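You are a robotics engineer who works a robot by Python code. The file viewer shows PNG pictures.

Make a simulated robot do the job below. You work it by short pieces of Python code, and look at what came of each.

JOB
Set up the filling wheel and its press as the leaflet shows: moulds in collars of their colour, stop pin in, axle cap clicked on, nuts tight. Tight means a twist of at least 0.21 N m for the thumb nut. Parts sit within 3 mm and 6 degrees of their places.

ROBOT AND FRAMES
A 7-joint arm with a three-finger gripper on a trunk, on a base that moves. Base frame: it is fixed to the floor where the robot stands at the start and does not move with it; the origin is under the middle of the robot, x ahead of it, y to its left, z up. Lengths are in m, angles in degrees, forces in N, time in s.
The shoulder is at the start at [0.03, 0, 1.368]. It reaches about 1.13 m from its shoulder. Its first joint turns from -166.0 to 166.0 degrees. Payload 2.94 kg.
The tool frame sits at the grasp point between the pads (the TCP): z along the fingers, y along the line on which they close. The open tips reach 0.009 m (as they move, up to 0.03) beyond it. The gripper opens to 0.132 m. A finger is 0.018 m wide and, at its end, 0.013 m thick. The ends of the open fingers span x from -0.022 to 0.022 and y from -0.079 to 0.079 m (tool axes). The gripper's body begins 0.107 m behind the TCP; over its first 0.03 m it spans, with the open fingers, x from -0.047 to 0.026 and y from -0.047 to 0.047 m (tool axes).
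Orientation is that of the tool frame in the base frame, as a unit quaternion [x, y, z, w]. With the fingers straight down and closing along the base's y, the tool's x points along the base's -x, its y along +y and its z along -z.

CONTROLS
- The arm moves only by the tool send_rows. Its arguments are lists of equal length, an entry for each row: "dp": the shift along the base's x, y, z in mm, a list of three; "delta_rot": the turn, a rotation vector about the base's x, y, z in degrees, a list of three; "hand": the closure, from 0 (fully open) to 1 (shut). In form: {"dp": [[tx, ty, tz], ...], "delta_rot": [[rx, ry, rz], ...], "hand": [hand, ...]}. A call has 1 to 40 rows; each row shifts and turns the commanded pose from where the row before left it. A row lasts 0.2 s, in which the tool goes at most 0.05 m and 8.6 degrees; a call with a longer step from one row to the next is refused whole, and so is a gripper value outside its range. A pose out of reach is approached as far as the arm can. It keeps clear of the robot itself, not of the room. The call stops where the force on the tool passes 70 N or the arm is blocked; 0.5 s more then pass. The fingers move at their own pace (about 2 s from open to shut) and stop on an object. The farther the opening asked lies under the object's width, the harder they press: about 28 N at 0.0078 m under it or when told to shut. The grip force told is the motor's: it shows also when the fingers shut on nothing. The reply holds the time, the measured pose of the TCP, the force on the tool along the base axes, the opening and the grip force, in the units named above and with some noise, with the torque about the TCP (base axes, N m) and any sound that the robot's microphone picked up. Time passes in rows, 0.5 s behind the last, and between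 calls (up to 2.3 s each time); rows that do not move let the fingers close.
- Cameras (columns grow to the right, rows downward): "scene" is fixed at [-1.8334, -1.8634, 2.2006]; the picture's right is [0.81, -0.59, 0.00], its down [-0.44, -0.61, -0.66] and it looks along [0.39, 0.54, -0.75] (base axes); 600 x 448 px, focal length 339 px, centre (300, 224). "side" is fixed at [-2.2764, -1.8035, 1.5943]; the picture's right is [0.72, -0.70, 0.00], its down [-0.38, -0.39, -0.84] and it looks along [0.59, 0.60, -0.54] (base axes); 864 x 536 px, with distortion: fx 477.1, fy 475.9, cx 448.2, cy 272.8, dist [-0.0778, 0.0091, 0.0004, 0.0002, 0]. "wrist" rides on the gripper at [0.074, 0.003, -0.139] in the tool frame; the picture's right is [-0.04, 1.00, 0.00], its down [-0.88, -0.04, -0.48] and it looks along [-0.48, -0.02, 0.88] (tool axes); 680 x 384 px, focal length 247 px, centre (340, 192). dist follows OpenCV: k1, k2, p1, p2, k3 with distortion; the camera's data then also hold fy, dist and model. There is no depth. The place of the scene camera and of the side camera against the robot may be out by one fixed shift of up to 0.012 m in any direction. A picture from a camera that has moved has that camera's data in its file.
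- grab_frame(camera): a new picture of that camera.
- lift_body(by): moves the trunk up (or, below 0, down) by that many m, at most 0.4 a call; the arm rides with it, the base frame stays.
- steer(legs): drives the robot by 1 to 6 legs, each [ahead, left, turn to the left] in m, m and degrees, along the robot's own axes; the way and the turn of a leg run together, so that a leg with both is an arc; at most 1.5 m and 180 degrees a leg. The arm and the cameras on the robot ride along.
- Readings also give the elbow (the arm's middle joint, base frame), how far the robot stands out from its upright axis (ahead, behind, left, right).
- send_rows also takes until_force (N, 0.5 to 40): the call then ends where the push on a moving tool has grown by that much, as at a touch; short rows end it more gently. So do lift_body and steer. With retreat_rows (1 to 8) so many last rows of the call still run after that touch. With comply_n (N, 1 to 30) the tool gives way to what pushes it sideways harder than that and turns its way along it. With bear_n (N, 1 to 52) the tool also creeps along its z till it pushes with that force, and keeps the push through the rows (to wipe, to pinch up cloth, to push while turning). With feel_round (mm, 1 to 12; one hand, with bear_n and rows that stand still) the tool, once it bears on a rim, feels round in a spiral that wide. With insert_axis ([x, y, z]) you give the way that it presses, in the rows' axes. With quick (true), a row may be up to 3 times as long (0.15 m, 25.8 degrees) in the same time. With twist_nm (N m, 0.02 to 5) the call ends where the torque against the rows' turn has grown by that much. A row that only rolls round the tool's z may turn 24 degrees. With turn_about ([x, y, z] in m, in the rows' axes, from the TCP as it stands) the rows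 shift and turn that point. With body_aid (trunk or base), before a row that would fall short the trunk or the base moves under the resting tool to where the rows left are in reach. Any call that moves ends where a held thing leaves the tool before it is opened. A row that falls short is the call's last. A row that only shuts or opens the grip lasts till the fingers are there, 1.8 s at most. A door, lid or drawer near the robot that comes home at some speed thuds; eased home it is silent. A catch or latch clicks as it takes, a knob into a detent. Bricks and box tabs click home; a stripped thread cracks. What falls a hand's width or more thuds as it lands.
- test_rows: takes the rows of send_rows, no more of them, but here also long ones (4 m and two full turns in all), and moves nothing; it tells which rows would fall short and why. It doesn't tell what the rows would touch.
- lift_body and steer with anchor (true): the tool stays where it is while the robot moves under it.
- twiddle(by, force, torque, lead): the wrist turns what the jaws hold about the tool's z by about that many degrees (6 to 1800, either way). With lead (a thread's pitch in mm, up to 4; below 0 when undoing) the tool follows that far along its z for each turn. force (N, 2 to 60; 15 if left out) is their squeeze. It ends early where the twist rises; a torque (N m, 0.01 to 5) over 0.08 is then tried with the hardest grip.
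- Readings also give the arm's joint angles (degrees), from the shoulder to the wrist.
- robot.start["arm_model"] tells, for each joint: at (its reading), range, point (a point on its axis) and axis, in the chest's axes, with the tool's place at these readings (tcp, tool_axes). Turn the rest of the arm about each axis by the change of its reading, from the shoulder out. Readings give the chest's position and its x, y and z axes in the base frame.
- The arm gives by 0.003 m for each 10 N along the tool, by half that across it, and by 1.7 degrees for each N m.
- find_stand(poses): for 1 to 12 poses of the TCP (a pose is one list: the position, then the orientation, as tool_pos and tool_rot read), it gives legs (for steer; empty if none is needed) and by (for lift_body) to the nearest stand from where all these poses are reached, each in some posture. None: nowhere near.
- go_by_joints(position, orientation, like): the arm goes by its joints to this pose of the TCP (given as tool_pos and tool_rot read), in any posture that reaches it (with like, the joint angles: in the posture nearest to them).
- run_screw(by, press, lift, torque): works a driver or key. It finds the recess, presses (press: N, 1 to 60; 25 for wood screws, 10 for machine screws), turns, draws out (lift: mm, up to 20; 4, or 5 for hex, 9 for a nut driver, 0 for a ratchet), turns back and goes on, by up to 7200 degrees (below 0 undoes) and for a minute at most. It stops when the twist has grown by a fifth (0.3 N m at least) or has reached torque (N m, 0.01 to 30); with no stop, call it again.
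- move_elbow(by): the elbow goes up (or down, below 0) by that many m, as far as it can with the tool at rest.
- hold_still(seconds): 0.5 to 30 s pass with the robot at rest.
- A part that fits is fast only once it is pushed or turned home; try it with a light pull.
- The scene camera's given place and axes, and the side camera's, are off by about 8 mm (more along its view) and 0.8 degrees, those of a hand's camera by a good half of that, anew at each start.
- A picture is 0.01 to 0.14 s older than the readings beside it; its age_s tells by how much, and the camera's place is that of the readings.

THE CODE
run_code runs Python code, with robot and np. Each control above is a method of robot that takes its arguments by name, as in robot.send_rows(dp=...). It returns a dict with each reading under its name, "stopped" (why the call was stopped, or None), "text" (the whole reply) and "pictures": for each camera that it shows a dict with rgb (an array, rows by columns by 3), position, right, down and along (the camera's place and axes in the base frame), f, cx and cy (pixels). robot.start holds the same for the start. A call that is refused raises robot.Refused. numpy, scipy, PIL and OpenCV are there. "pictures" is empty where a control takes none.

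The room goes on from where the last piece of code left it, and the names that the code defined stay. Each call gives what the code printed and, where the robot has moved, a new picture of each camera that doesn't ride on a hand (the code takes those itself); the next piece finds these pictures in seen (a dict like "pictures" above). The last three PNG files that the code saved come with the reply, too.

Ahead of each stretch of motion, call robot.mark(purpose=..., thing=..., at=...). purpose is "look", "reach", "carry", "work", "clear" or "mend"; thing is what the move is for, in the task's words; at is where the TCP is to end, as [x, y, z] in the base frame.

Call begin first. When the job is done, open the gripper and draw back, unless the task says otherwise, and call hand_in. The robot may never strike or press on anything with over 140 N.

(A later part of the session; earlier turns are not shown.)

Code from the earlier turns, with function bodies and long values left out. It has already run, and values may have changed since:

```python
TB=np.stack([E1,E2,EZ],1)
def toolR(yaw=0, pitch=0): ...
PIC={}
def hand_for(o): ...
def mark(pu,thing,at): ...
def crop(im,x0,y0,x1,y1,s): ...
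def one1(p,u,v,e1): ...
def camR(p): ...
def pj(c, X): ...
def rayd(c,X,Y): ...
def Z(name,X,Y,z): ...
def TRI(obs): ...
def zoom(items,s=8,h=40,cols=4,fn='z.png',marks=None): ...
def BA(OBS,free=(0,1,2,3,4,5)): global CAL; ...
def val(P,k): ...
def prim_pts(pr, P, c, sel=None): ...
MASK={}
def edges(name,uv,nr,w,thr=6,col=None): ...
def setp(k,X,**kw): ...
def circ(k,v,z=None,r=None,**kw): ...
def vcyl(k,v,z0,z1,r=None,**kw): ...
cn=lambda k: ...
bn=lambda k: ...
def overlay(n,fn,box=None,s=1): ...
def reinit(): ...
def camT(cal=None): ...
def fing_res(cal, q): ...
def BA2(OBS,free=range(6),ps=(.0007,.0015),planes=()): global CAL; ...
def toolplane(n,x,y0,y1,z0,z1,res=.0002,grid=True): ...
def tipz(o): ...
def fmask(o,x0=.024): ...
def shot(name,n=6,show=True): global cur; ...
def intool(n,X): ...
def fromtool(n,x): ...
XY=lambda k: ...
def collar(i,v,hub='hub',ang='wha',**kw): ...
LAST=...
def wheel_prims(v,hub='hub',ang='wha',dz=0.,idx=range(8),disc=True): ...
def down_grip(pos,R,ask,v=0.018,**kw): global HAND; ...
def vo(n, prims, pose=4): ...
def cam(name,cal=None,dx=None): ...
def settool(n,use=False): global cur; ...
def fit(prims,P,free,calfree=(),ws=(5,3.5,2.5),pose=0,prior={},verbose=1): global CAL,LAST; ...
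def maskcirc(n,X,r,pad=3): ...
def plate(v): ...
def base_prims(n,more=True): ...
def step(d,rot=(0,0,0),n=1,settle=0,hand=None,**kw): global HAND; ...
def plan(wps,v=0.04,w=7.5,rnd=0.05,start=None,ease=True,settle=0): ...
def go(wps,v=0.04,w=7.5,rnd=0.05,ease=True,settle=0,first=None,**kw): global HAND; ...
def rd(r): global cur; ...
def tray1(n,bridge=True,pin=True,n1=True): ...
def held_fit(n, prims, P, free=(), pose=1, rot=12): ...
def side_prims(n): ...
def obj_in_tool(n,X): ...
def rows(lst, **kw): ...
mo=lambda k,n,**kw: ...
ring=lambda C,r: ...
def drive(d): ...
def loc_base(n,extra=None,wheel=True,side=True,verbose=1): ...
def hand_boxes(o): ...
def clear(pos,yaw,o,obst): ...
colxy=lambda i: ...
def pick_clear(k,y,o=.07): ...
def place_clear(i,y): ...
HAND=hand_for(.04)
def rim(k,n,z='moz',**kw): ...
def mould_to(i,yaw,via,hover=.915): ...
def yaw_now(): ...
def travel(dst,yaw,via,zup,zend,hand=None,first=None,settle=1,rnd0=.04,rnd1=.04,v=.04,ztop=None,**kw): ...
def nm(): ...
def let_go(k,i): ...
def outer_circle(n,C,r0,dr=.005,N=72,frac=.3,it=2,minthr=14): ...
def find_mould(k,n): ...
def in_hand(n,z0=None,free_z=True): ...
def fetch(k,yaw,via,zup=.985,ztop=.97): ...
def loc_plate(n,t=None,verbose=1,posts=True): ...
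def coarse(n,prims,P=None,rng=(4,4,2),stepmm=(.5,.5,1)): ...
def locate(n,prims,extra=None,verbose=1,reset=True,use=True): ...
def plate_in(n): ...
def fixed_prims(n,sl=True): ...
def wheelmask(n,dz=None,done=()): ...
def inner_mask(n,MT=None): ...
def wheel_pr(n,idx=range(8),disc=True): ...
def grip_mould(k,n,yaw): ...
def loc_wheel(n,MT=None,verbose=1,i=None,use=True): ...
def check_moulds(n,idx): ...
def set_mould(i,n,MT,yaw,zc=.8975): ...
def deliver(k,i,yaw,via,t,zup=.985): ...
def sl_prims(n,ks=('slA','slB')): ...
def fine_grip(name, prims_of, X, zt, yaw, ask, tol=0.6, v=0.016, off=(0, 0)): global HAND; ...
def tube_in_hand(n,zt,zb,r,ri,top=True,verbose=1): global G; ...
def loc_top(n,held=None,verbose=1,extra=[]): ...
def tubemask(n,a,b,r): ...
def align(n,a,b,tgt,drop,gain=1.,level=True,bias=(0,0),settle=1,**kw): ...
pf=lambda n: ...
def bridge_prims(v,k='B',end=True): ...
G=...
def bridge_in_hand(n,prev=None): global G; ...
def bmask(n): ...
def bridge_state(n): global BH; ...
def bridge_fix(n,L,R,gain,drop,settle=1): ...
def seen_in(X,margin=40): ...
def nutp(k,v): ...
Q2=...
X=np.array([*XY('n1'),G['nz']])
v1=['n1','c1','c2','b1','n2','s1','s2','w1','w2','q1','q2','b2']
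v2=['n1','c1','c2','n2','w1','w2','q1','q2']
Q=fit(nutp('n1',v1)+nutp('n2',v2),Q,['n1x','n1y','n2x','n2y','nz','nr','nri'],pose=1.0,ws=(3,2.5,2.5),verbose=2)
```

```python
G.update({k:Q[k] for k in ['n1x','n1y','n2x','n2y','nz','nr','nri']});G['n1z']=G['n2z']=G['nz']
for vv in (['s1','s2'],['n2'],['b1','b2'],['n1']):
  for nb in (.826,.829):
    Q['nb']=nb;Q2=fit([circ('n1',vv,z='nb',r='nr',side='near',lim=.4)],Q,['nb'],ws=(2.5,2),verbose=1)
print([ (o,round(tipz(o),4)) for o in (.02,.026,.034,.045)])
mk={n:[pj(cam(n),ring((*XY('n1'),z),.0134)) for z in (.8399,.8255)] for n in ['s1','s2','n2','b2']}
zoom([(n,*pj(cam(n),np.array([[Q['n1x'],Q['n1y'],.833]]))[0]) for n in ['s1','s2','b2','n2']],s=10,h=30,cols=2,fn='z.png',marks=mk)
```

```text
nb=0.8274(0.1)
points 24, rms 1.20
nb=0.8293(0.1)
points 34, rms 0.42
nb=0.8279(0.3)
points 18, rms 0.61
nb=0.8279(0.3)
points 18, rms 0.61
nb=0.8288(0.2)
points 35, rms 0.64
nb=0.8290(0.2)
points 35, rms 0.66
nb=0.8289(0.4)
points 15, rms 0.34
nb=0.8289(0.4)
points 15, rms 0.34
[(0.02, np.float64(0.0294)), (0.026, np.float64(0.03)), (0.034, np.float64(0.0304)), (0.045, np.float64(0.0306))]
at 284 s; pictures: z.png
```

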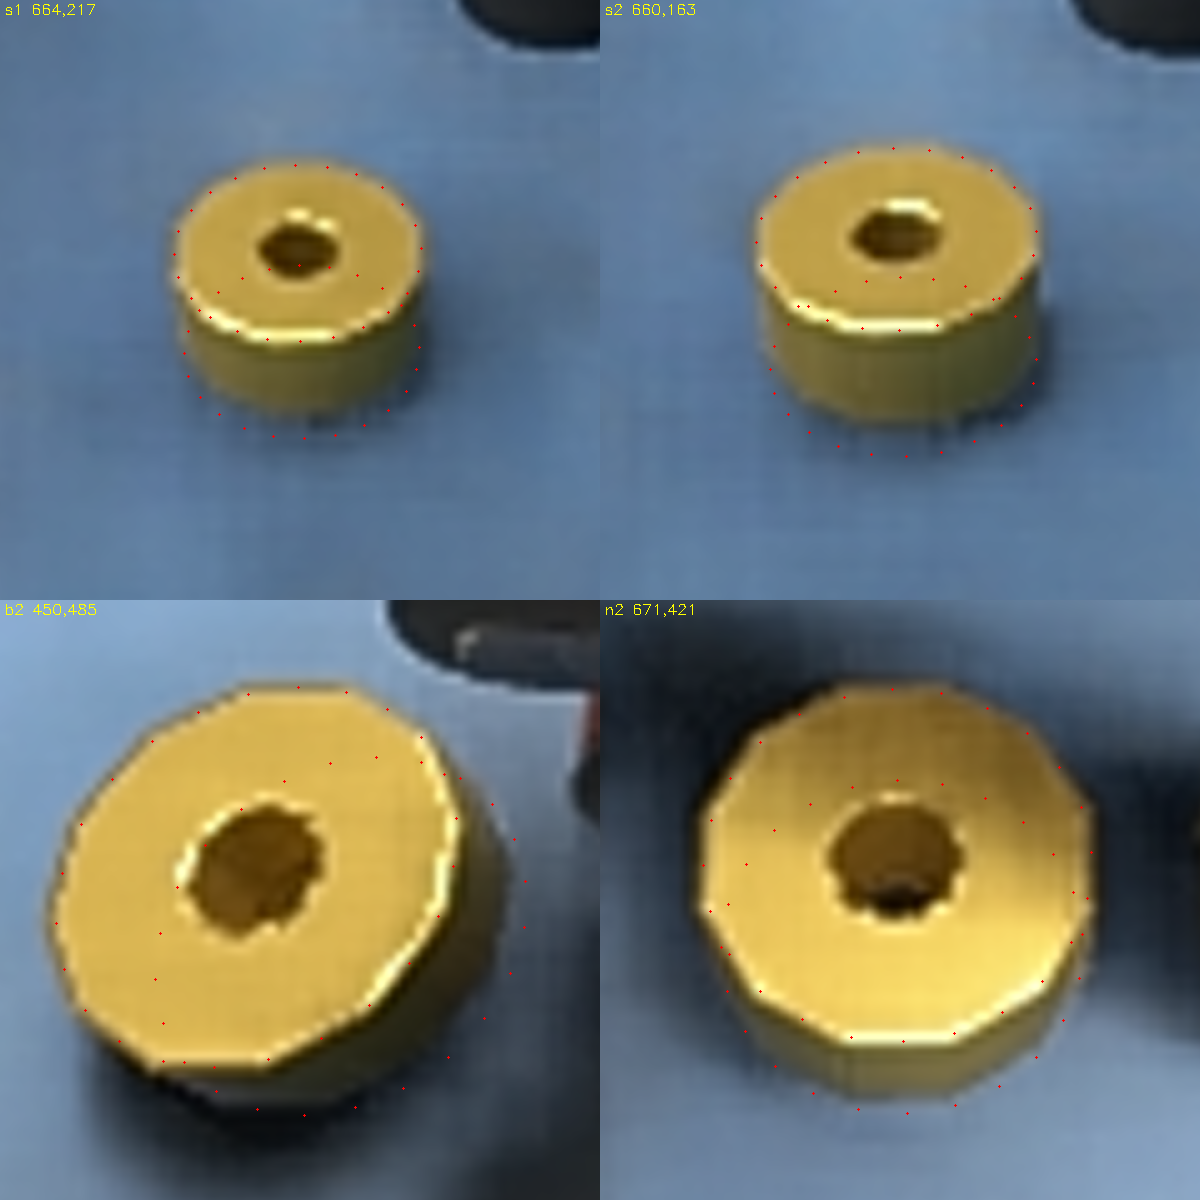

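```python
G['nb']=.829
settool('n2',True)
d=(np.array([*XY('n1'),0.8592])-PIC['n2']['TP'])*1000;print(d)
dp=[[float(x) for x in TB@d],[0,0,0],[0,0,0]];hh=[HAND]*2;HAND=hand_for(0.019)
rd(robot.send_rows(dp=dp,delta_rot=[[0,0,0]]*3,hand=hh+[HAND]))
shot('n3',show=False)
def nut_in_hand(n,z0=.019,verbose=1):
    m0=MASK[n];MASK[n]=m0*0;X=fromtool(n,(0,.0003,z0));Q=dict(G);Q.update(tx=X[0],ty=X[1],tz=X[2])
    pt=[circ('t',[n],r='nri',n=20),circ('t',[n],r='nr',side='far',lim=.55,n=48),circ('t',[n],r='nr',side='near',lim=.55,n=48)]
    Q0=coarse(n,pt,Q,rng=(3,2,0));Q['tx']-=Q0[0];Q['ty']-=Q0[1]
    Q=fit(pt,Q,['tx','ty'],ws=(3,2.5),verbose=verbose);MASK[n]=m0
    a=intool(n,[Q['tx'],Q['ty'],Q['tz']]);print('    nut top in tool',(a*1000).round(2));return a
locate('n3',nutp('n2',['n3']),verbose=1)
z0=PIC['n3']['TP'][2]-G['nz'];print(z0)
NA=nut_in_hand('n3',z0)
overlay('n3','ov.png',box=(500,300,840,540),s=3)
```

```text
n2 located TCP [ 0.8804 -0.0015  0.8575] lean [0.01 0.1 ] yaw 0.29
[ 0.8823 -0.3445  1.6839]
t=285.9 TCP [ 0.8816 -0.0022  0.859 ] F [ 0.1 -0.1  0.2] M [ 0.02  0.01 -0.01] open 0.0266 grip 27.0 stop None
n3 TCP [ 0.8804 -0.0023  0.8597] lean [ 0.01 -0.05] yaw 0.23 vs reading [-1.2  0.3  0.7]
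points 64, rms 0.52
{'n3': [1.0, -0.06, -0.41, -0.01, -0.01, -0.01]}
n3 located TCP [ 0.8814 -0.0024  0.8593] lean [ 0.02 -0.06] yaw 0.22
0.019430668364655124
tx=0.8809(0.1) ty=-0.0022(0.1)
points 50, rms 0.71
    nut top in tool [ 0.53  0.2  19.43]
at 286 s; pictures: scene, side, ov.png
```

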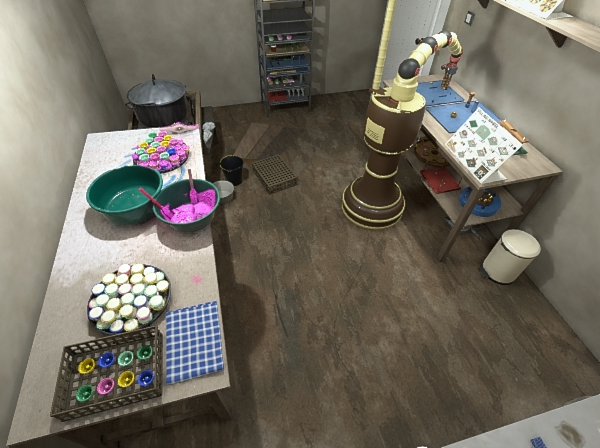

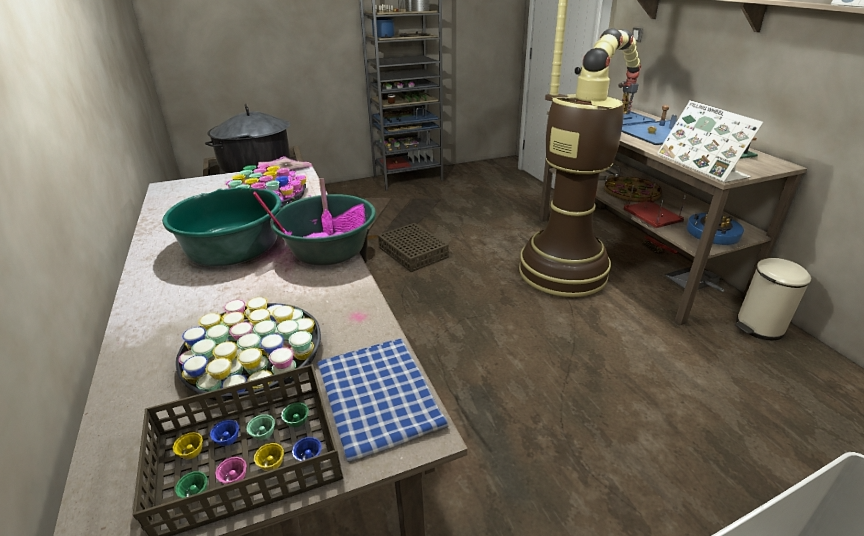

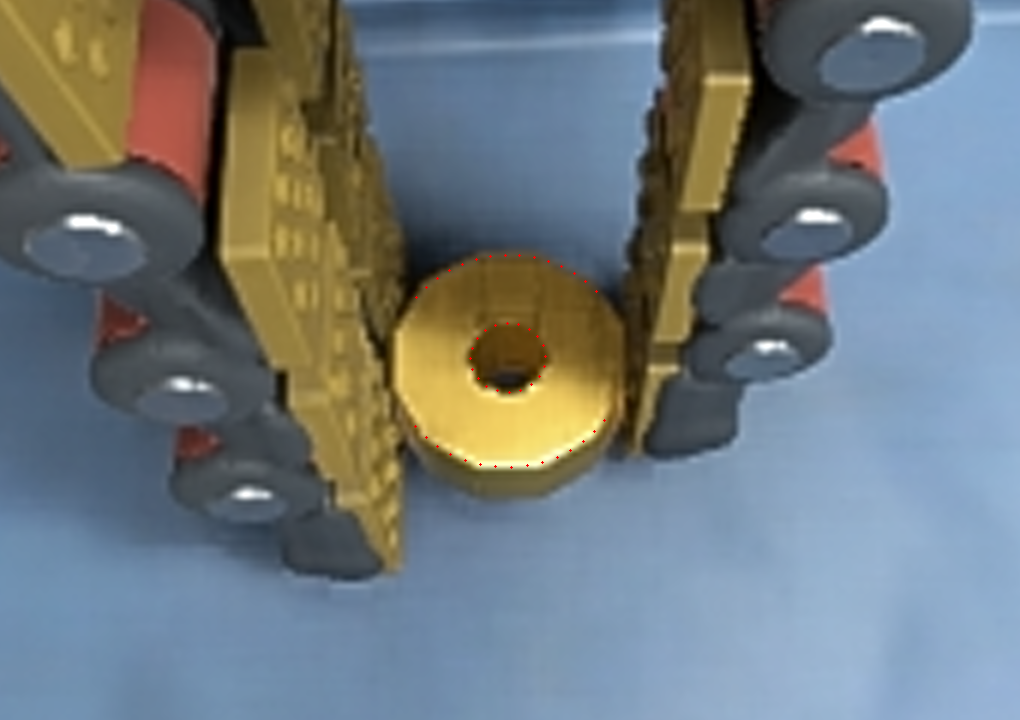

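```python
mark('carry','thumb nut',(0.9196,-0.9118,0.975))
travel((0.9196,-0.9118),0,[(0.88,-0.25,1.03),(0.89,-0.6,1.045)],0.96,1.026,ztop=1.045,settle=3,rnd1=.015)
shot('n4')
```

```text
t=293.4 TCP [ 0.9193 -0.9118  1.0273] F [-0.3 -0.1 -0.9] M [-0.04  0.01  0.03] open 0.0266 grip 27.1 stop None
   rows 33 off target [-0.3 -0.   1.3] j [55.5, 61.7, 9.1, 37.2, 0.0, 71.7, -32.8]
n4 TCP [ 0.9193 -0.9127  1.0263] lean [-0.03 -0.03] yaw 0.26 vs reading [-0.4 -0.8 -1. ]
at 293 s; pictures: scene, side, n4.png
```

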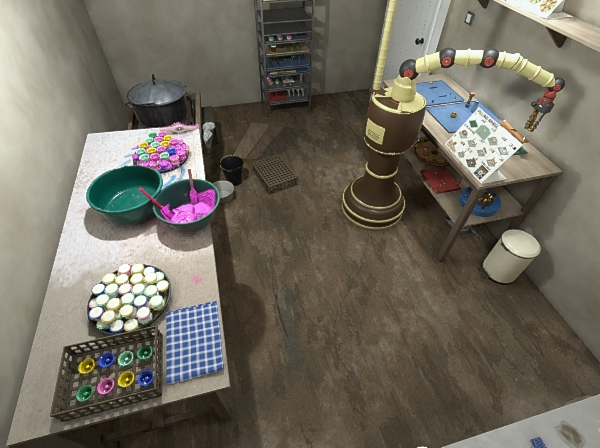

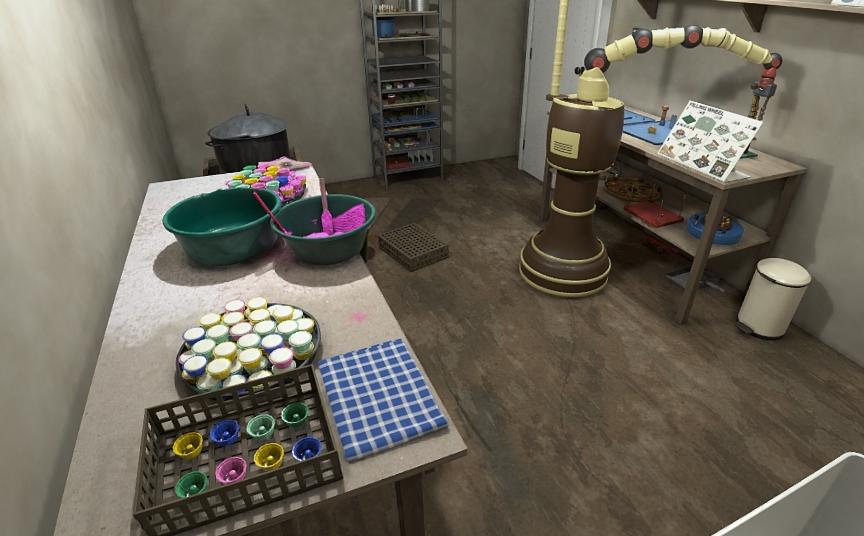

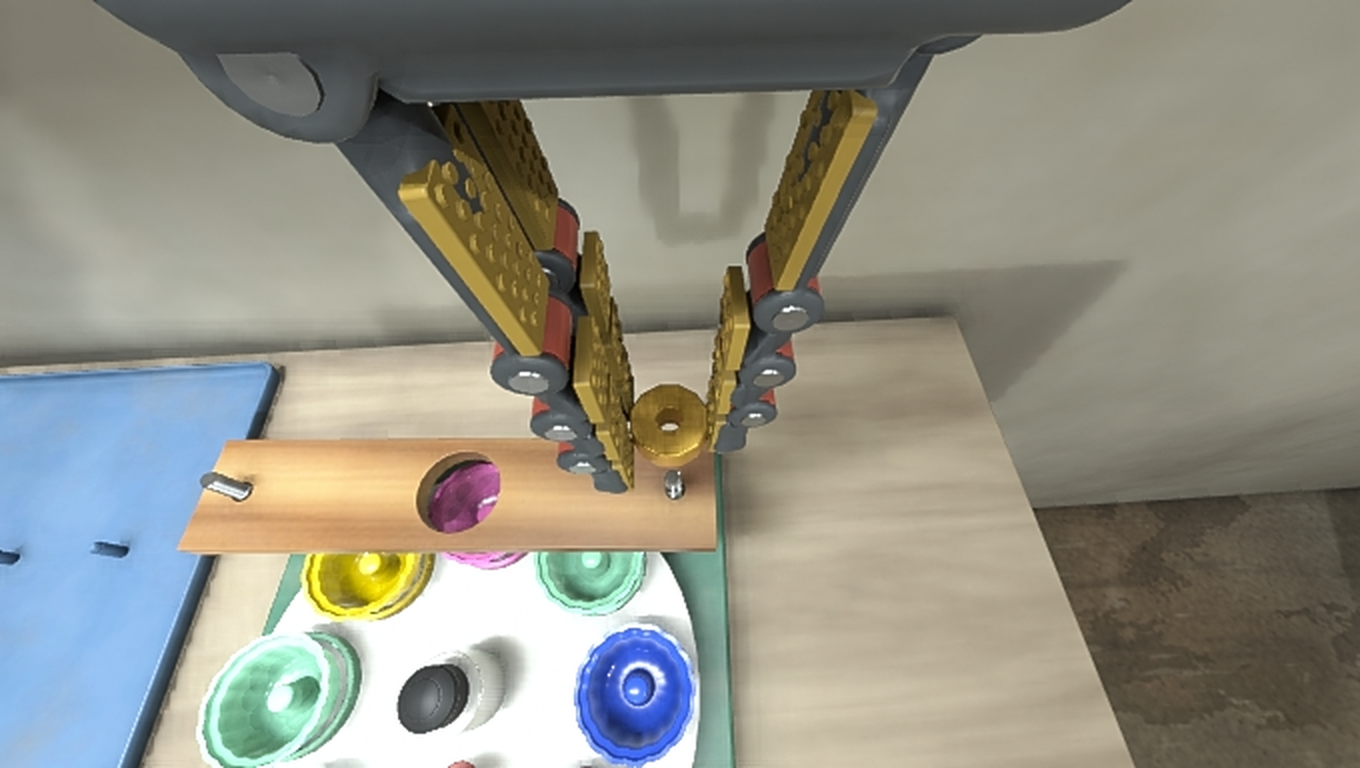

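```python
zoom([('n4',674,484),('n4',226,487)],s=14,h=22,cols=2,fn='z.png',marks={'n4':[pj(cam('n4'),ring((*XY(k),z),r)) for k in('pR','pL') for z,r in((.942,.003),(.9218,.0047))]})
```

```text
at 293 s; pictures: z.png
```

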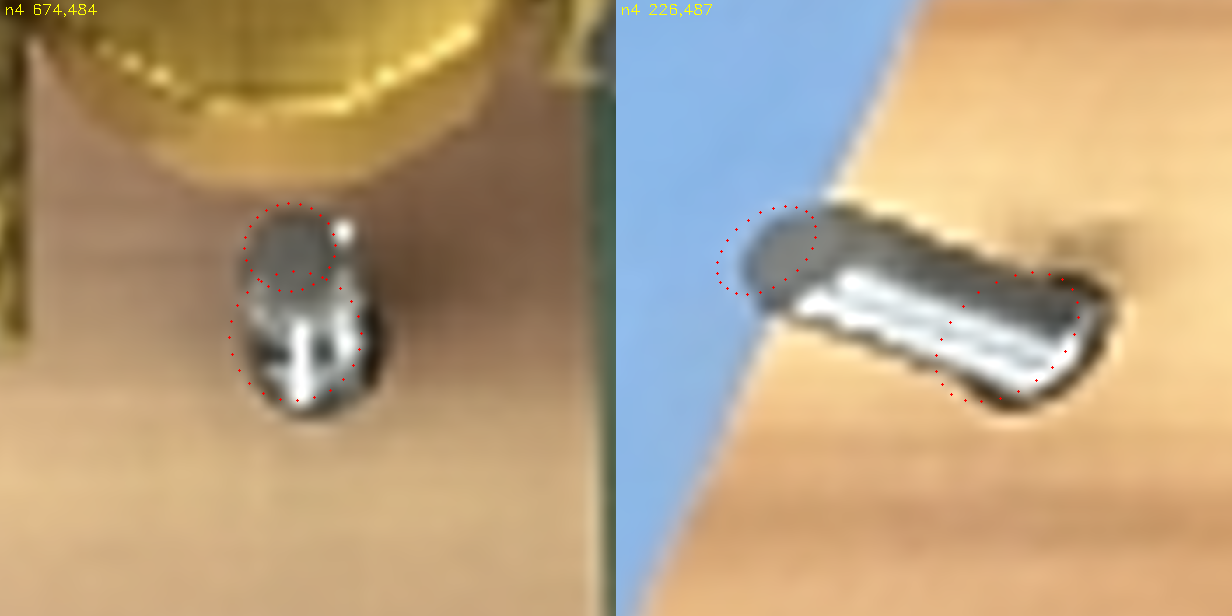

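```python
G.update(Bx=.9225,By=-.8040,Bz=.9218,Ba=np.arctan2(.2171,.0065)/10,ptz=.942,ptr=.0029)
def nutmask(n,z0=.0194): return maskcirc(n,[fromtool(n,(0,0,z0)),fromtool(n,(0,0,z0+.012))],.0145,2)
def mach(v,holes=False):
    h,e=bridge_prims(v)
    eL=dict(e[2],id='eL',a=lambda P:(P['Bx']+P['Bl']*np.cos(P['Ba']*10)-P['Bw']*np.sin(P['Ba']*10),P['By']+P['Bl']*np.sin(P['Ba']*10)+P['Bw']*np.cos(P['Ba']*10),P['Bz']),b=lambda P:(P['Bx']+P['Bl']*np.cos(P['Ba']*10)+P['Bw']*np.sin(P['Ba']*10),P['By']+P['Bl']*np.sin(P['Ba']*10)-P['Bw']*np.cos(P['Ba']*10),P['Bz']))
    return [h[0]]+e+[eL]
def postp(k,v): return [vcyl(k,v,.9235,.939,r='pRr',n=10),circ(k,v,z='ptz',r='ptr',side='far',lim=-.2,n=16)]
n='n4';MASK[n]=fmask(PIC[n]['open'])|nutmask(n)
PIC[n]['dx']=np.zeros(6);PIC[n]['dx'][:3]=coarse(n,mach([n])+postp('pL',[n])+postp('pR',[n]))
plR=dict(plate([n])[2],rng=(.25,.75))
Q=fit(mach([n])+postp('pL',[n])+postp('pR',[n])+[plR],G,['Bx','By','Ba','Bw','Bl'],pose=1.5,ws=(3,2.5,2),verbose=2)
settool(n,True)
print('post in tool',intool(n,[*XY('pR'),.942])*1000)
Q2=fit(postp('pR',[n]),Q,['pRx','pRy'],ws=(2,2),verbose=2);print('post in tool',intool(n,[Q2['pRx'],Q2['pRy'],.942])*1000)
fit(mach([n])+postp('pL',[n])+postp('pR',[n])+[plR],Q,[],pose=1.5,ws=(2,),verbose=0)
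overlay(n,'ov.png',box=(160,380,780,620),s=2)
zoom([('n4',674,484),('n4',226,487)],s=14,h=22,cols=2,fn='z.png',marks=LAST)
NA=nut_in_hand(n,.0194)
```

```text
Bx=0.9216(0.1) By=-0.8042(0.1) Ba=0.1545(0.1) Bw=0.0287(0.1) Bl=0.1281(0.1)
ctr/n4:39:0.40 e1/n4:22:0.91 e2/n4:19:0.63 eR/n4:8:0.44 eL/n4:9:0.40 pLV/n4:20:1.15 pL/n4:9:0.74 pRV/n4:15:0.97 pR/n4:4:0.82 plR/n4:20:0.88
{'n4': [-0.49, 0.74, -0.05, 0.1, 0.0, -0.05]}
n4 located TCP [ 0.9188 -0.9118  1.0263] lean [-0.03  0.07] yaw 0.21
post in tool [-0.8339 -0.3239 84.2827]
pRx=0.9211(1.7) pRy=-0.9115(0.1)
pRV/n4:20:0.57 pR/n4:2:0.90
post in tool [-2.3591  0.2351 84.2826]
tx=0.9184(0.1) ty=-0.9116(0.1)
points 48, rms 0.76
    nut top in tool [ 0.36  0.18 19.4 ]
at 293 s; pictures: ov.png, z.png
```

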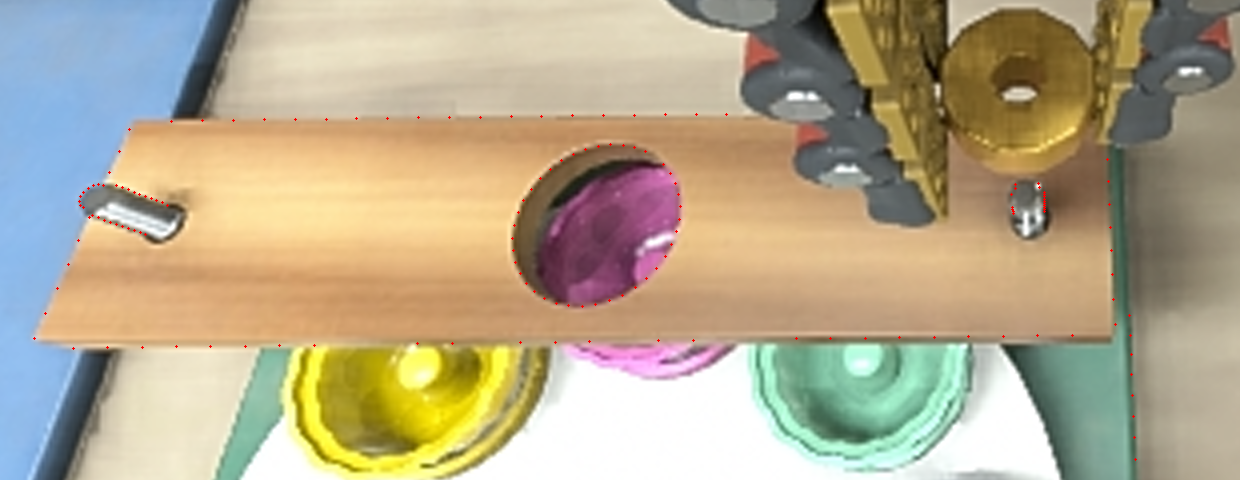

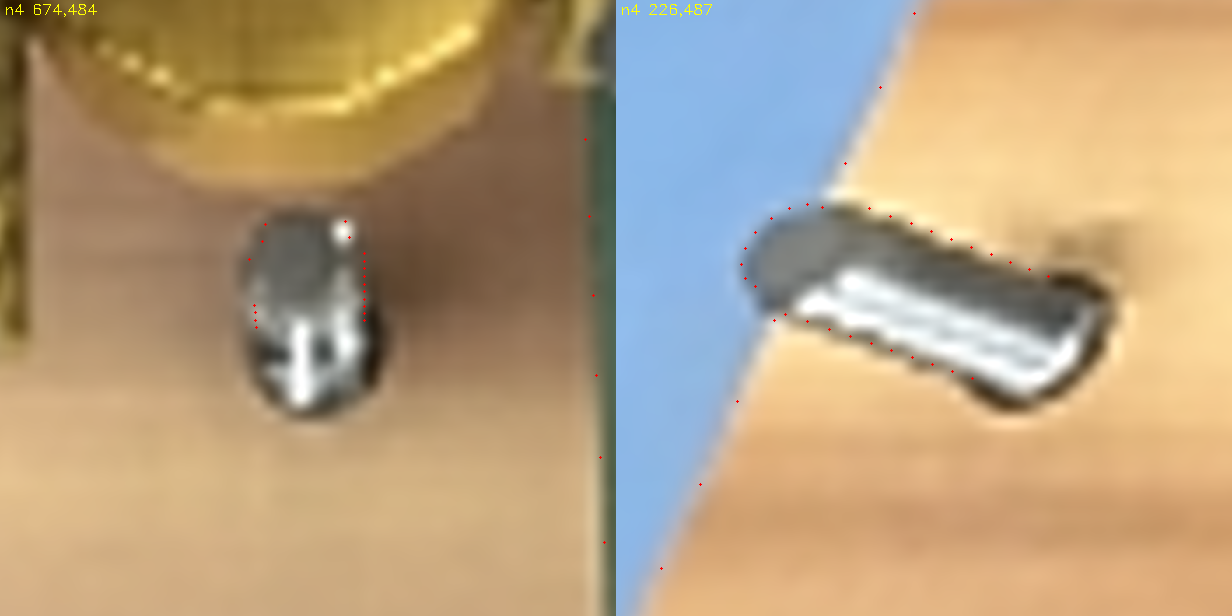

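```python
def bpt(a,b,dz=0): return lambda P:(P['Bx']+a*P['Bl']*np.cos(P['Ba']*10)-b*P['Bw']*np.sin(P['Ba']*10),P['By']+a*P['Bl']*np.sin(P['Ba']*10)+b*P['Bw']*np.cos(P['Ba']*10),P['Bz']-dz)
def mach(v):
    # silhouette edges of the seated bridge, chosen by where the camera is
    n=v[0];c=cam(n)[0];a=G['Ba']*10;u=np.array([np.cos(a),np.sin(a)]);w=np.array([-np.sin(a),np.cos(a)]);q=c[:2]-XY('B');th=.012
    lo=lambda s,ext,k:th if s*k>ext else 0
    out=[bridge_prims(v)[0][0]]
    for s in(1,-1):
        dz=lo(s,G['Bw'],q@w);out.append(dict(t='line',id='e%+d'%s,a=bpt(1,s,dz),b=bpt(-1,s,dz),v=v,n=40))
        dz=lo(s,G['Bl'],q@u);out.append(dict(t='line',id='end%+d'%s,a=bpt(s,1,dz),b=bpt(s,-1,dz),v=v,n=12,rng=(.1,.9)))
    return out
tipc=circ('pR',[n],z='ptz',r='ptr',n=16)
m0=MASK[n];MASK[n]=fmask(PIC[n]['open'])*0
Q3=fit([tipc],Q,['pRx','pRy'],ws=(2,2),verbose=2);MASK[n]=m0
print('tip by eye',Z(n,671.9,475.7,.942),'hole by eye',Z(n,674.8,489.5,.9218))
Q=fit(mach([n])+postp('pL',[n])+postp('pR',[n])+[plR],G,['Bx','By','Ba','Bw','Bl'],pose=1.5,ws=(3,2.5,2),verbose=2)
settool(n,True)
print('tip by eye',Z(n,671.9,475.7,.942),'hole by eye',Z(n,674.8,489.5,.9218))
for s in(1,-1): print(np.array([Q['Bx'],Q['By']])+s*.1081*np.array([np.cos(Q['Ba']*10),np.sin(Q['Ba']*10)]))
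overlay(n,'ov.png',box=(160,380,780,620),s=2)
```

```text
pRx=0.9188(0.2) pRy=-0.9113(0.1)
pR/n4:14:0.54
tip by eye [ 0.9189 -0.9112  0.942 ] hole by eye [ 0.9182 -0.9122  0.9218]
Bx=0.9218(0.1) By=-0.8042(0.1) Ba=0.1538(0.1) Bw=0.0280(0.1) Bl=0.1281(0.1)
ctr/n4:39:0.56 e+1/n4:38:0.58 end+1/n4:11:0.45 e-1/n4:25:0.58 end-1/n4:10:0.40 pLV/n4:20:1.15 pL/n4:9:0.74 pRV/n4:17:0.88 pR/n4:4:0.83 plR/n4:19:0.97
{'n4': [-0.47, 0.66, -0.04, 0.12, 0.01, -0.04]}
n4 located TCP [ 0.9188 -0.9119  1.0263] lean [-0.04  0.08] yaw 0.21
tip by eye [ 0.9188 -0.9112  0.942 ] hole by eye [ 0.9182 -0.9122  0.9218]
[ 0.9253 -0.6962]
[ 0.9183 -0.9123]
at 293 s; pictures: ov.png
```

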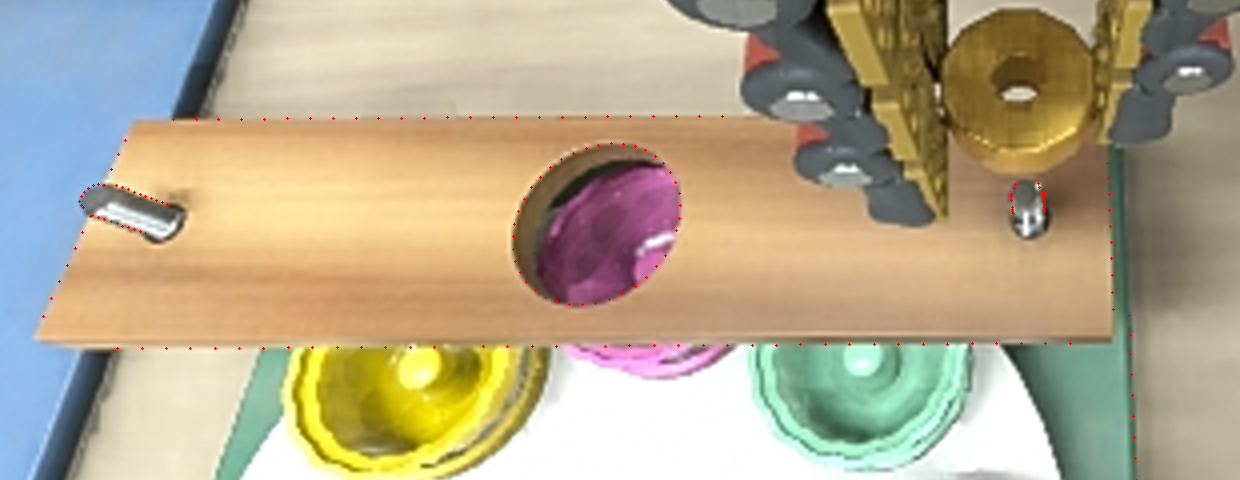

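```python
G.update({k:Q[k] for k in ['Bx','By','Ba','Bw','Bl']});G.update(pRx=.9188,pRy=-.9114)
tgt=XY('pR')
e=(tgt-fromtool('n4',NA)[:2])*1000;print(e)
rows([((e[0]*.5,e[1]*.5,-36),3),((0,0,-9.5),2),((0,0,0),2)])
def at_post(n,k,z0=.0194,show=True,other=True):
    global NA
    shot(n,show=False);MASK[n]=fmask(PIC[n]['open'])|nutmask(n,z0)
    pr=mach([n])+(postp('pL' if k=='pR' else 'pR',[n]) if other else [])
    locate(n,pr,verbose=2);L0=LAST[n]
    NA=nut_in_hand(n,z0,verbose=0);Nb=fromtool(n,NA+[0,0,.0146]);print('    nut bottom',Nb,'off post',((Nb[:2]-XY(k))*1000).round(2),'tool axis off',((fromtool(n,(0,0,.025))[:2]-XY(k))*1000).round(2))
    LAST[n]=L0+LAST[n]
    if show: overlay(n,'ov.png')
    return Nb
Nb=at_post('n5','pR')
```

```text
[0.3961 0.2677]
t=295.2 TCP [ 0.9187 -0.9123  0.9804] F [ 0.1 -0.  -0.7] M [ 0.01 -0.01  0.02] open 0.0266 grip 26.6 stop None
n5 TCP [ 0.9187 -0.9122  0.9797] lean [-0.05 -0.06] yaw 0.24 vs reading [ 0.   0.1 -0.7]
ctr/n5:38:0.30 e+1/n5:37:0.79 end+1/n5:11:0.17 e-1/n5:25:0.53 end-1/n5:6:0.46 pLV/n5:20:0.83 pL/n5:9:0.75
{'n5': [-0.08, 0.27, 0.51, 0.06, 0.03, -0.06]}
n5 located TCP [ 0.9186 -0.9119  0.9802] lean [-0.08 -0.  ] yaw 0.18
    nut top in tool [ 0.42  0.18 19.4 ]
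    nut bottom [ 0.9181 -0.9117  0.9462] off post [-0.69 -0.27] tool axis off [-0.26 -0.45]
at 295 s; pictures: scene, side, ov.png
```

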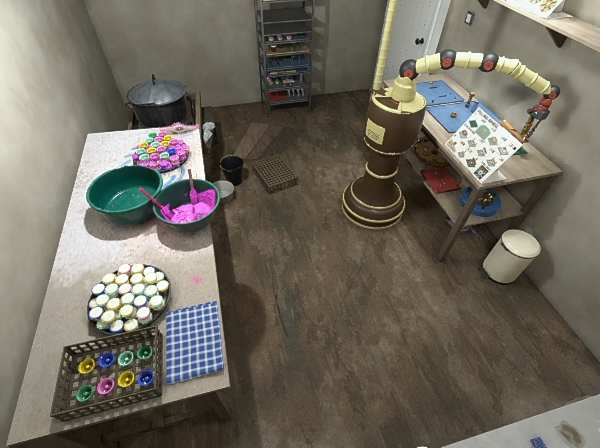

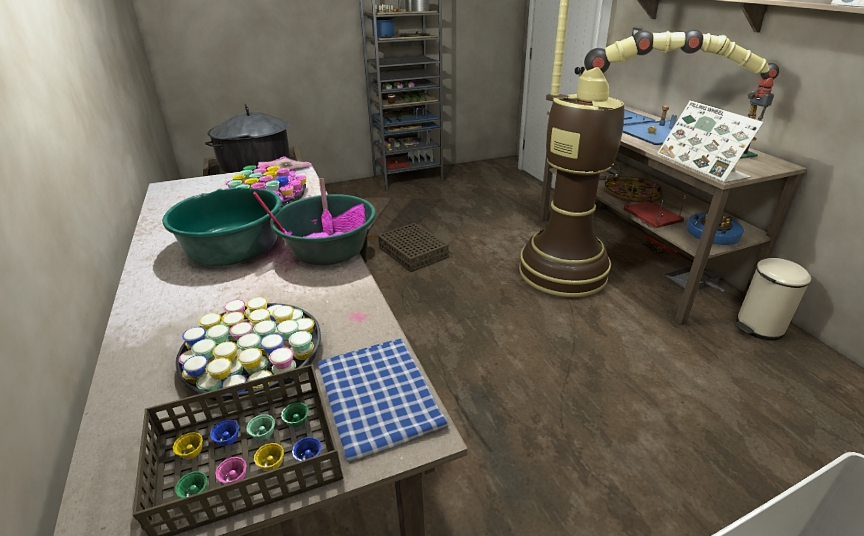

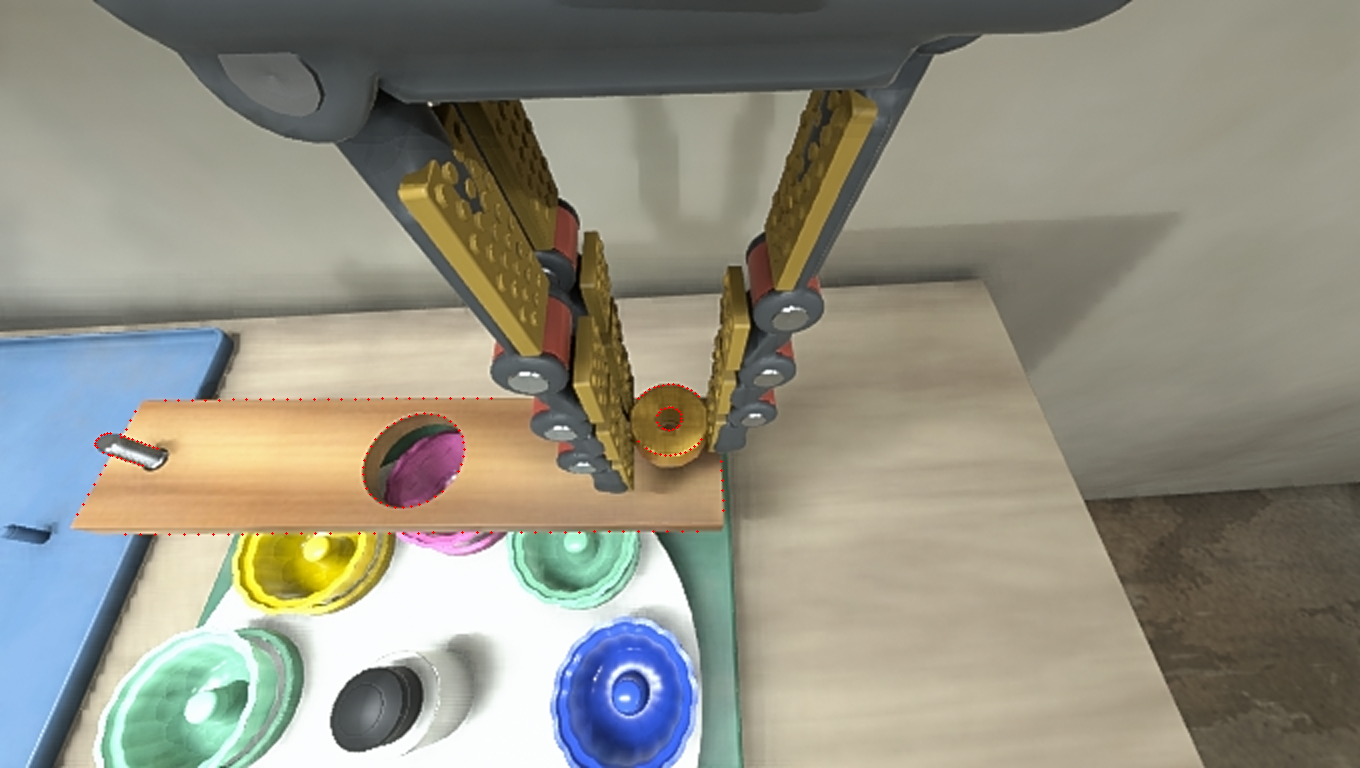

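```python
r=rows([((0.55,0.3,-1),1),((0,0,0),1),((0,0,-8),5),((0,0,-16),6)],until_force=3)
Nb=at_post('n6','pR')
zoom([('n6',670,425)],s=12,h=30,cols=1,fn='z.png')
```

```text
t=298.3 TCP [ 0.9199 -0.9128  0.9601] F [ 0.6 -3.  -1.7] M [-0.04  0.02 -0.06] open 0.0266 grip 26.4 stop stopped in row 13: the force on the tool changed by as much as was asked; the commanded pose now lies on the row's line, as far along as the tool got
n6 TCP [ 0.9193 -0.9109  0.9605] lean [-0.09 -0.02] yaw 0.31 vs reading [0.1 2.  0.4]
ctr/n6:40:0.35 e+1/n6:39:0.81 end+1/n6:12:0.34 e-1/n6:29:0.51 end-1/n6:5:0.42 pLV/n6:20:0.95 pL/n6:9:1.00
{'n6': [0.11, -0.76, -0.55, -0.02, 0.04, -0.15]}
n6 located TCP [ 0.9193 -0.9119  0.9598] lean [-0.13 -0.05] yaw 0.17
    nut top in tool [ 0.64  0.26 19.4 ]
    nut bottom [ 0.9186 -0.9116  0.9258] off post [-0.25 -0.25] tool axis off [ 0.41 -0.49]
at 298 s; pictures: scene, side, ov.png, z.png
```

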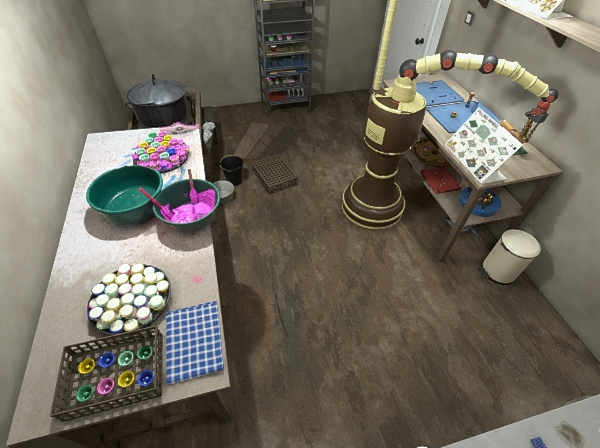

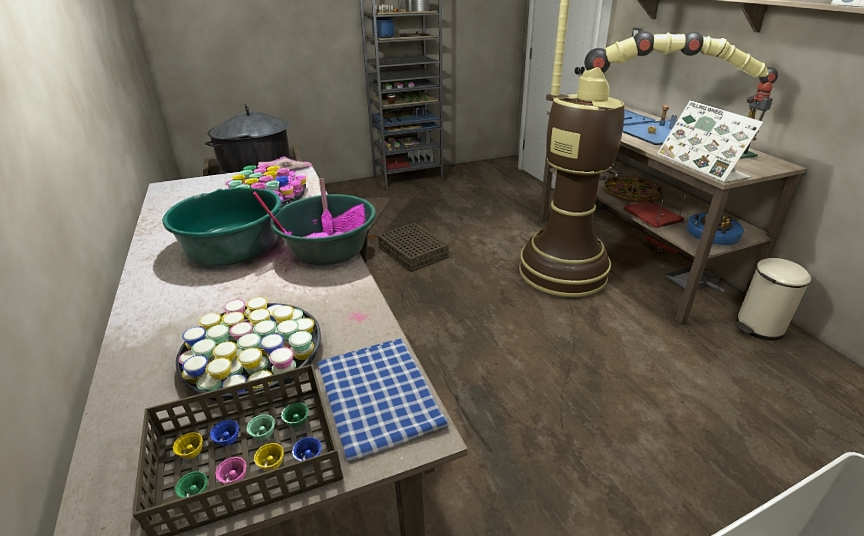

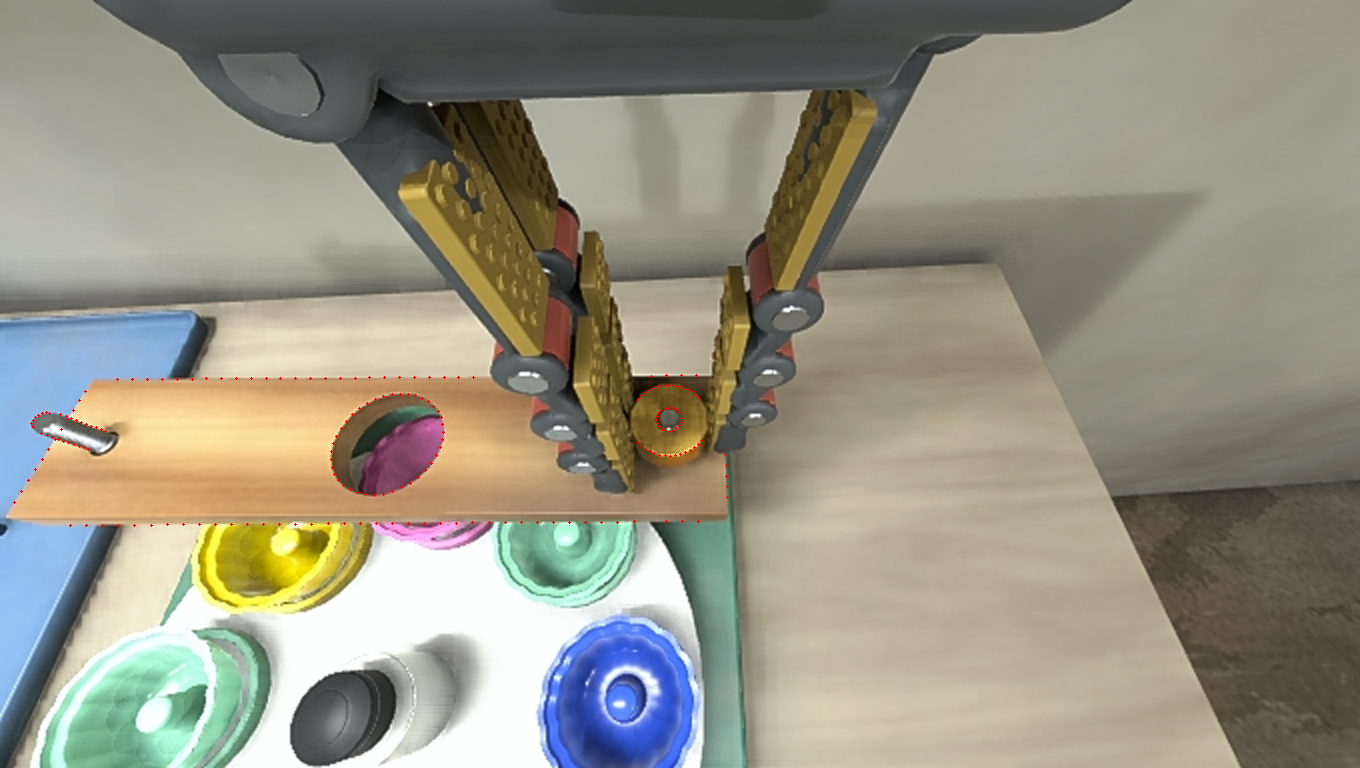

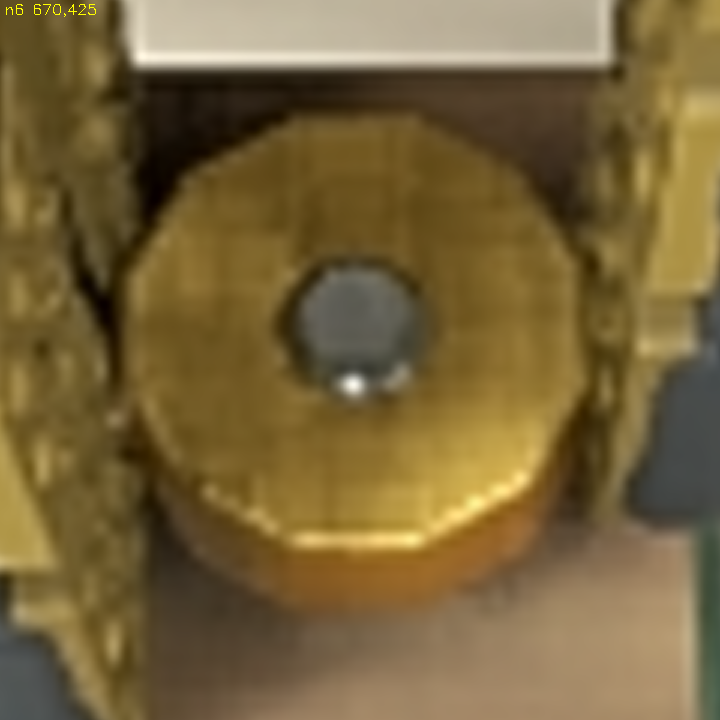

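```python
mark('work','thumb nut',(0.9188,-0.9114,0.956))
r=rows([((-0.3,-0.35,-0.3),1),((0,0,0),1)])
r=robot.twiddle(by=360,force=15,torque=0.29,lead=1.25);rd(r);print(r['text'])
HAND=hand_for(r['opening'])
shot('n7')
```

```text
t=298.7 TCP [ 0.9199 -0.9128  0.9601] F [ 1.9 -3.4 -1.7] M [-0.06 -0.   -0.03] open 0.0266 grip 26.7 stop None
t=316.6 TCP [ 0.9194 -0.9122  0.959 ] F [ 0.8 -0.2 -0.2] M [0.01 0.   0.02] open 0.0406 grip 0.0 stop None
   ['fingers rolled: 360.0', 'strokes: 3']
clock: 316.6
tool_pos: [0.4982, -1.1955, 0.959]
tool_rot: [0.981, -0.194, 0.002, 0.001]
ft_force: [0.1, 0.1, 0.6]
mean force: [0.67, -0.53, -0.16]
moment: [0.01, 0.0, 0.02]
opening: 0.0406
grip_force: 0.0
joint angles: [55.5, 65.5, 9.8, 38.1, 0.1, 66.1, 147.3]
elbow: [0.2659, -0.8648, 1.3608]
trunk travel left (down, up): [-0.313, 0.227]
robot x, y, heading: [-0.0072, -0.5117, 0.4]
stands out: [0.594, 0.283, 0.27, 0.748]
chest position: [-0.0051, -0.517, 1.2473]
chest axes: [[1.0, 0.0073, -0.0044], [-0.0073, 1.0, 0.0048], [0.0045, -0.0048, 1.0]]
fingers rolled: 360.0
strokes: 3
n7 TCP [ 0.9169 -0.9107  0.96  ] lean [ 0.16 -0.11] yaw -179.84 vs reading [-1.7  2.4  1. ]
at 317 s; pictures: scene, side, n7.png
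```

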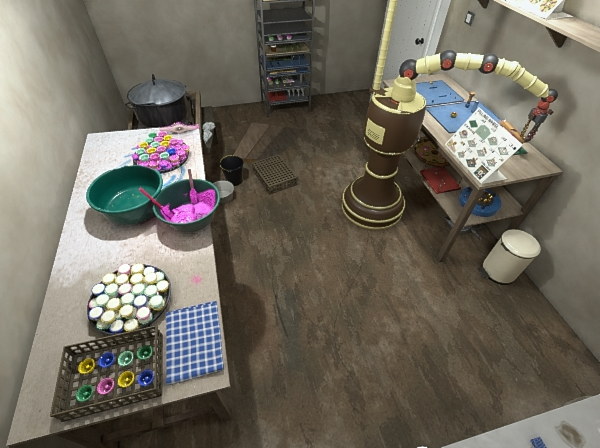

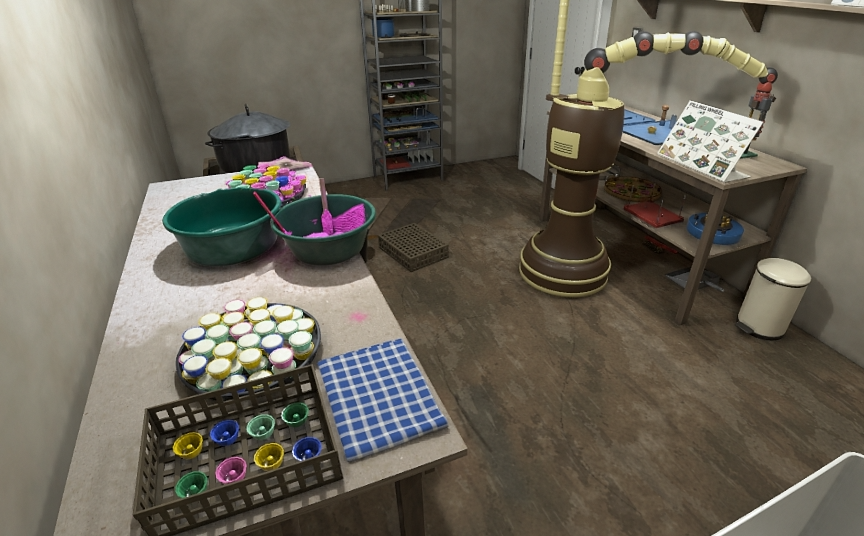

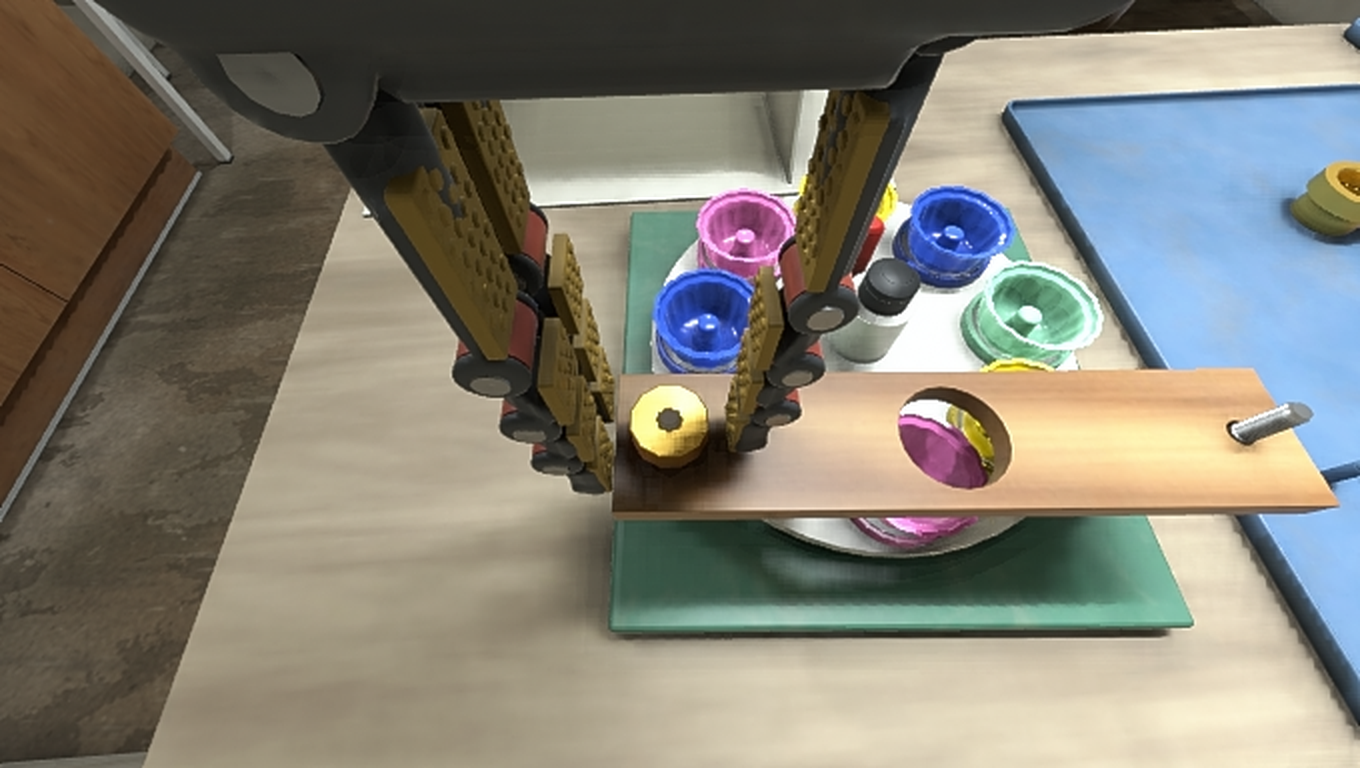

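```python
def nut_on_post(n,k,z=.9395,extra=[]):
    MASK[n]=fmask(PIC[n]['open']);nm=maskcirc(n,[(*XY(k),z),(*XY(k),z-.012)],.0145,2)
    locate(n,mach([n])+extra,nm,verbose=2);L0=LAST[n]
    m0=MASK[n];MASK[n]=m0*0;Q=dict(G);Q.update(tx=G[k+'x'],ty=G[k+'y'],tz=z)
    pt=[circ('t',[n],r='nr',n=48)]
    Q0=coarse(n,pt,Q,rng=(1,1,3));Q['tx']-=Q0[0];Q['ty']-=Q0[1];Q['tz']-=Q0[2]
    Q=fit(pt,Q,['tx','ty','tz'],ws=(3,2.5),verbose=1,prior={'tx':(G[k+'x'],.0002),'ty':(G[k+'y'],.0002)});MASK[n]=m0
    print('    nut top in tool',(intool(n,[Q['tx'],Q['ty'],Q['tz']])*1000).round(2),'gap under nut %.1f mm'%((Q['tz']-.0146-G['Bz'])*1000));LAST[n]=L0+LAST[n];return Q
Q=nut_on_post('n7','pR',extra=postp('pL',['n7']))
overlay('n7','ov.png')
zoom([('n6',670,425),('n7',670,425)],s=10,h=30,cols=2,fn='z.png')
```

```text
ctr/n7:39:0.48 e+1/n7:32:0.57 end+1/n7:12:0.58 e-1/n7:40:0.48 end-1/n7:2:0.44 pLV/n7:20:1.13 pL/n7:8:0.72
{'n7': [1.05, -0.65, -0.94, -0.06, 0.02, -0.16]}
n7 located TCP [ 0.9179 -0.9113  0.959 ] lean [ 0.14 -0.17] yaw -180.00
tx=0.9186(0.2) ty=-0.9115(0.1) tz=0.9391(0.3)
points 48, rms 0.56
    nut top in tool [ 0.66  0.14 19.91] gap under nut 2.7 mm
at 317 s; pictures: ov.png, z.png
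```

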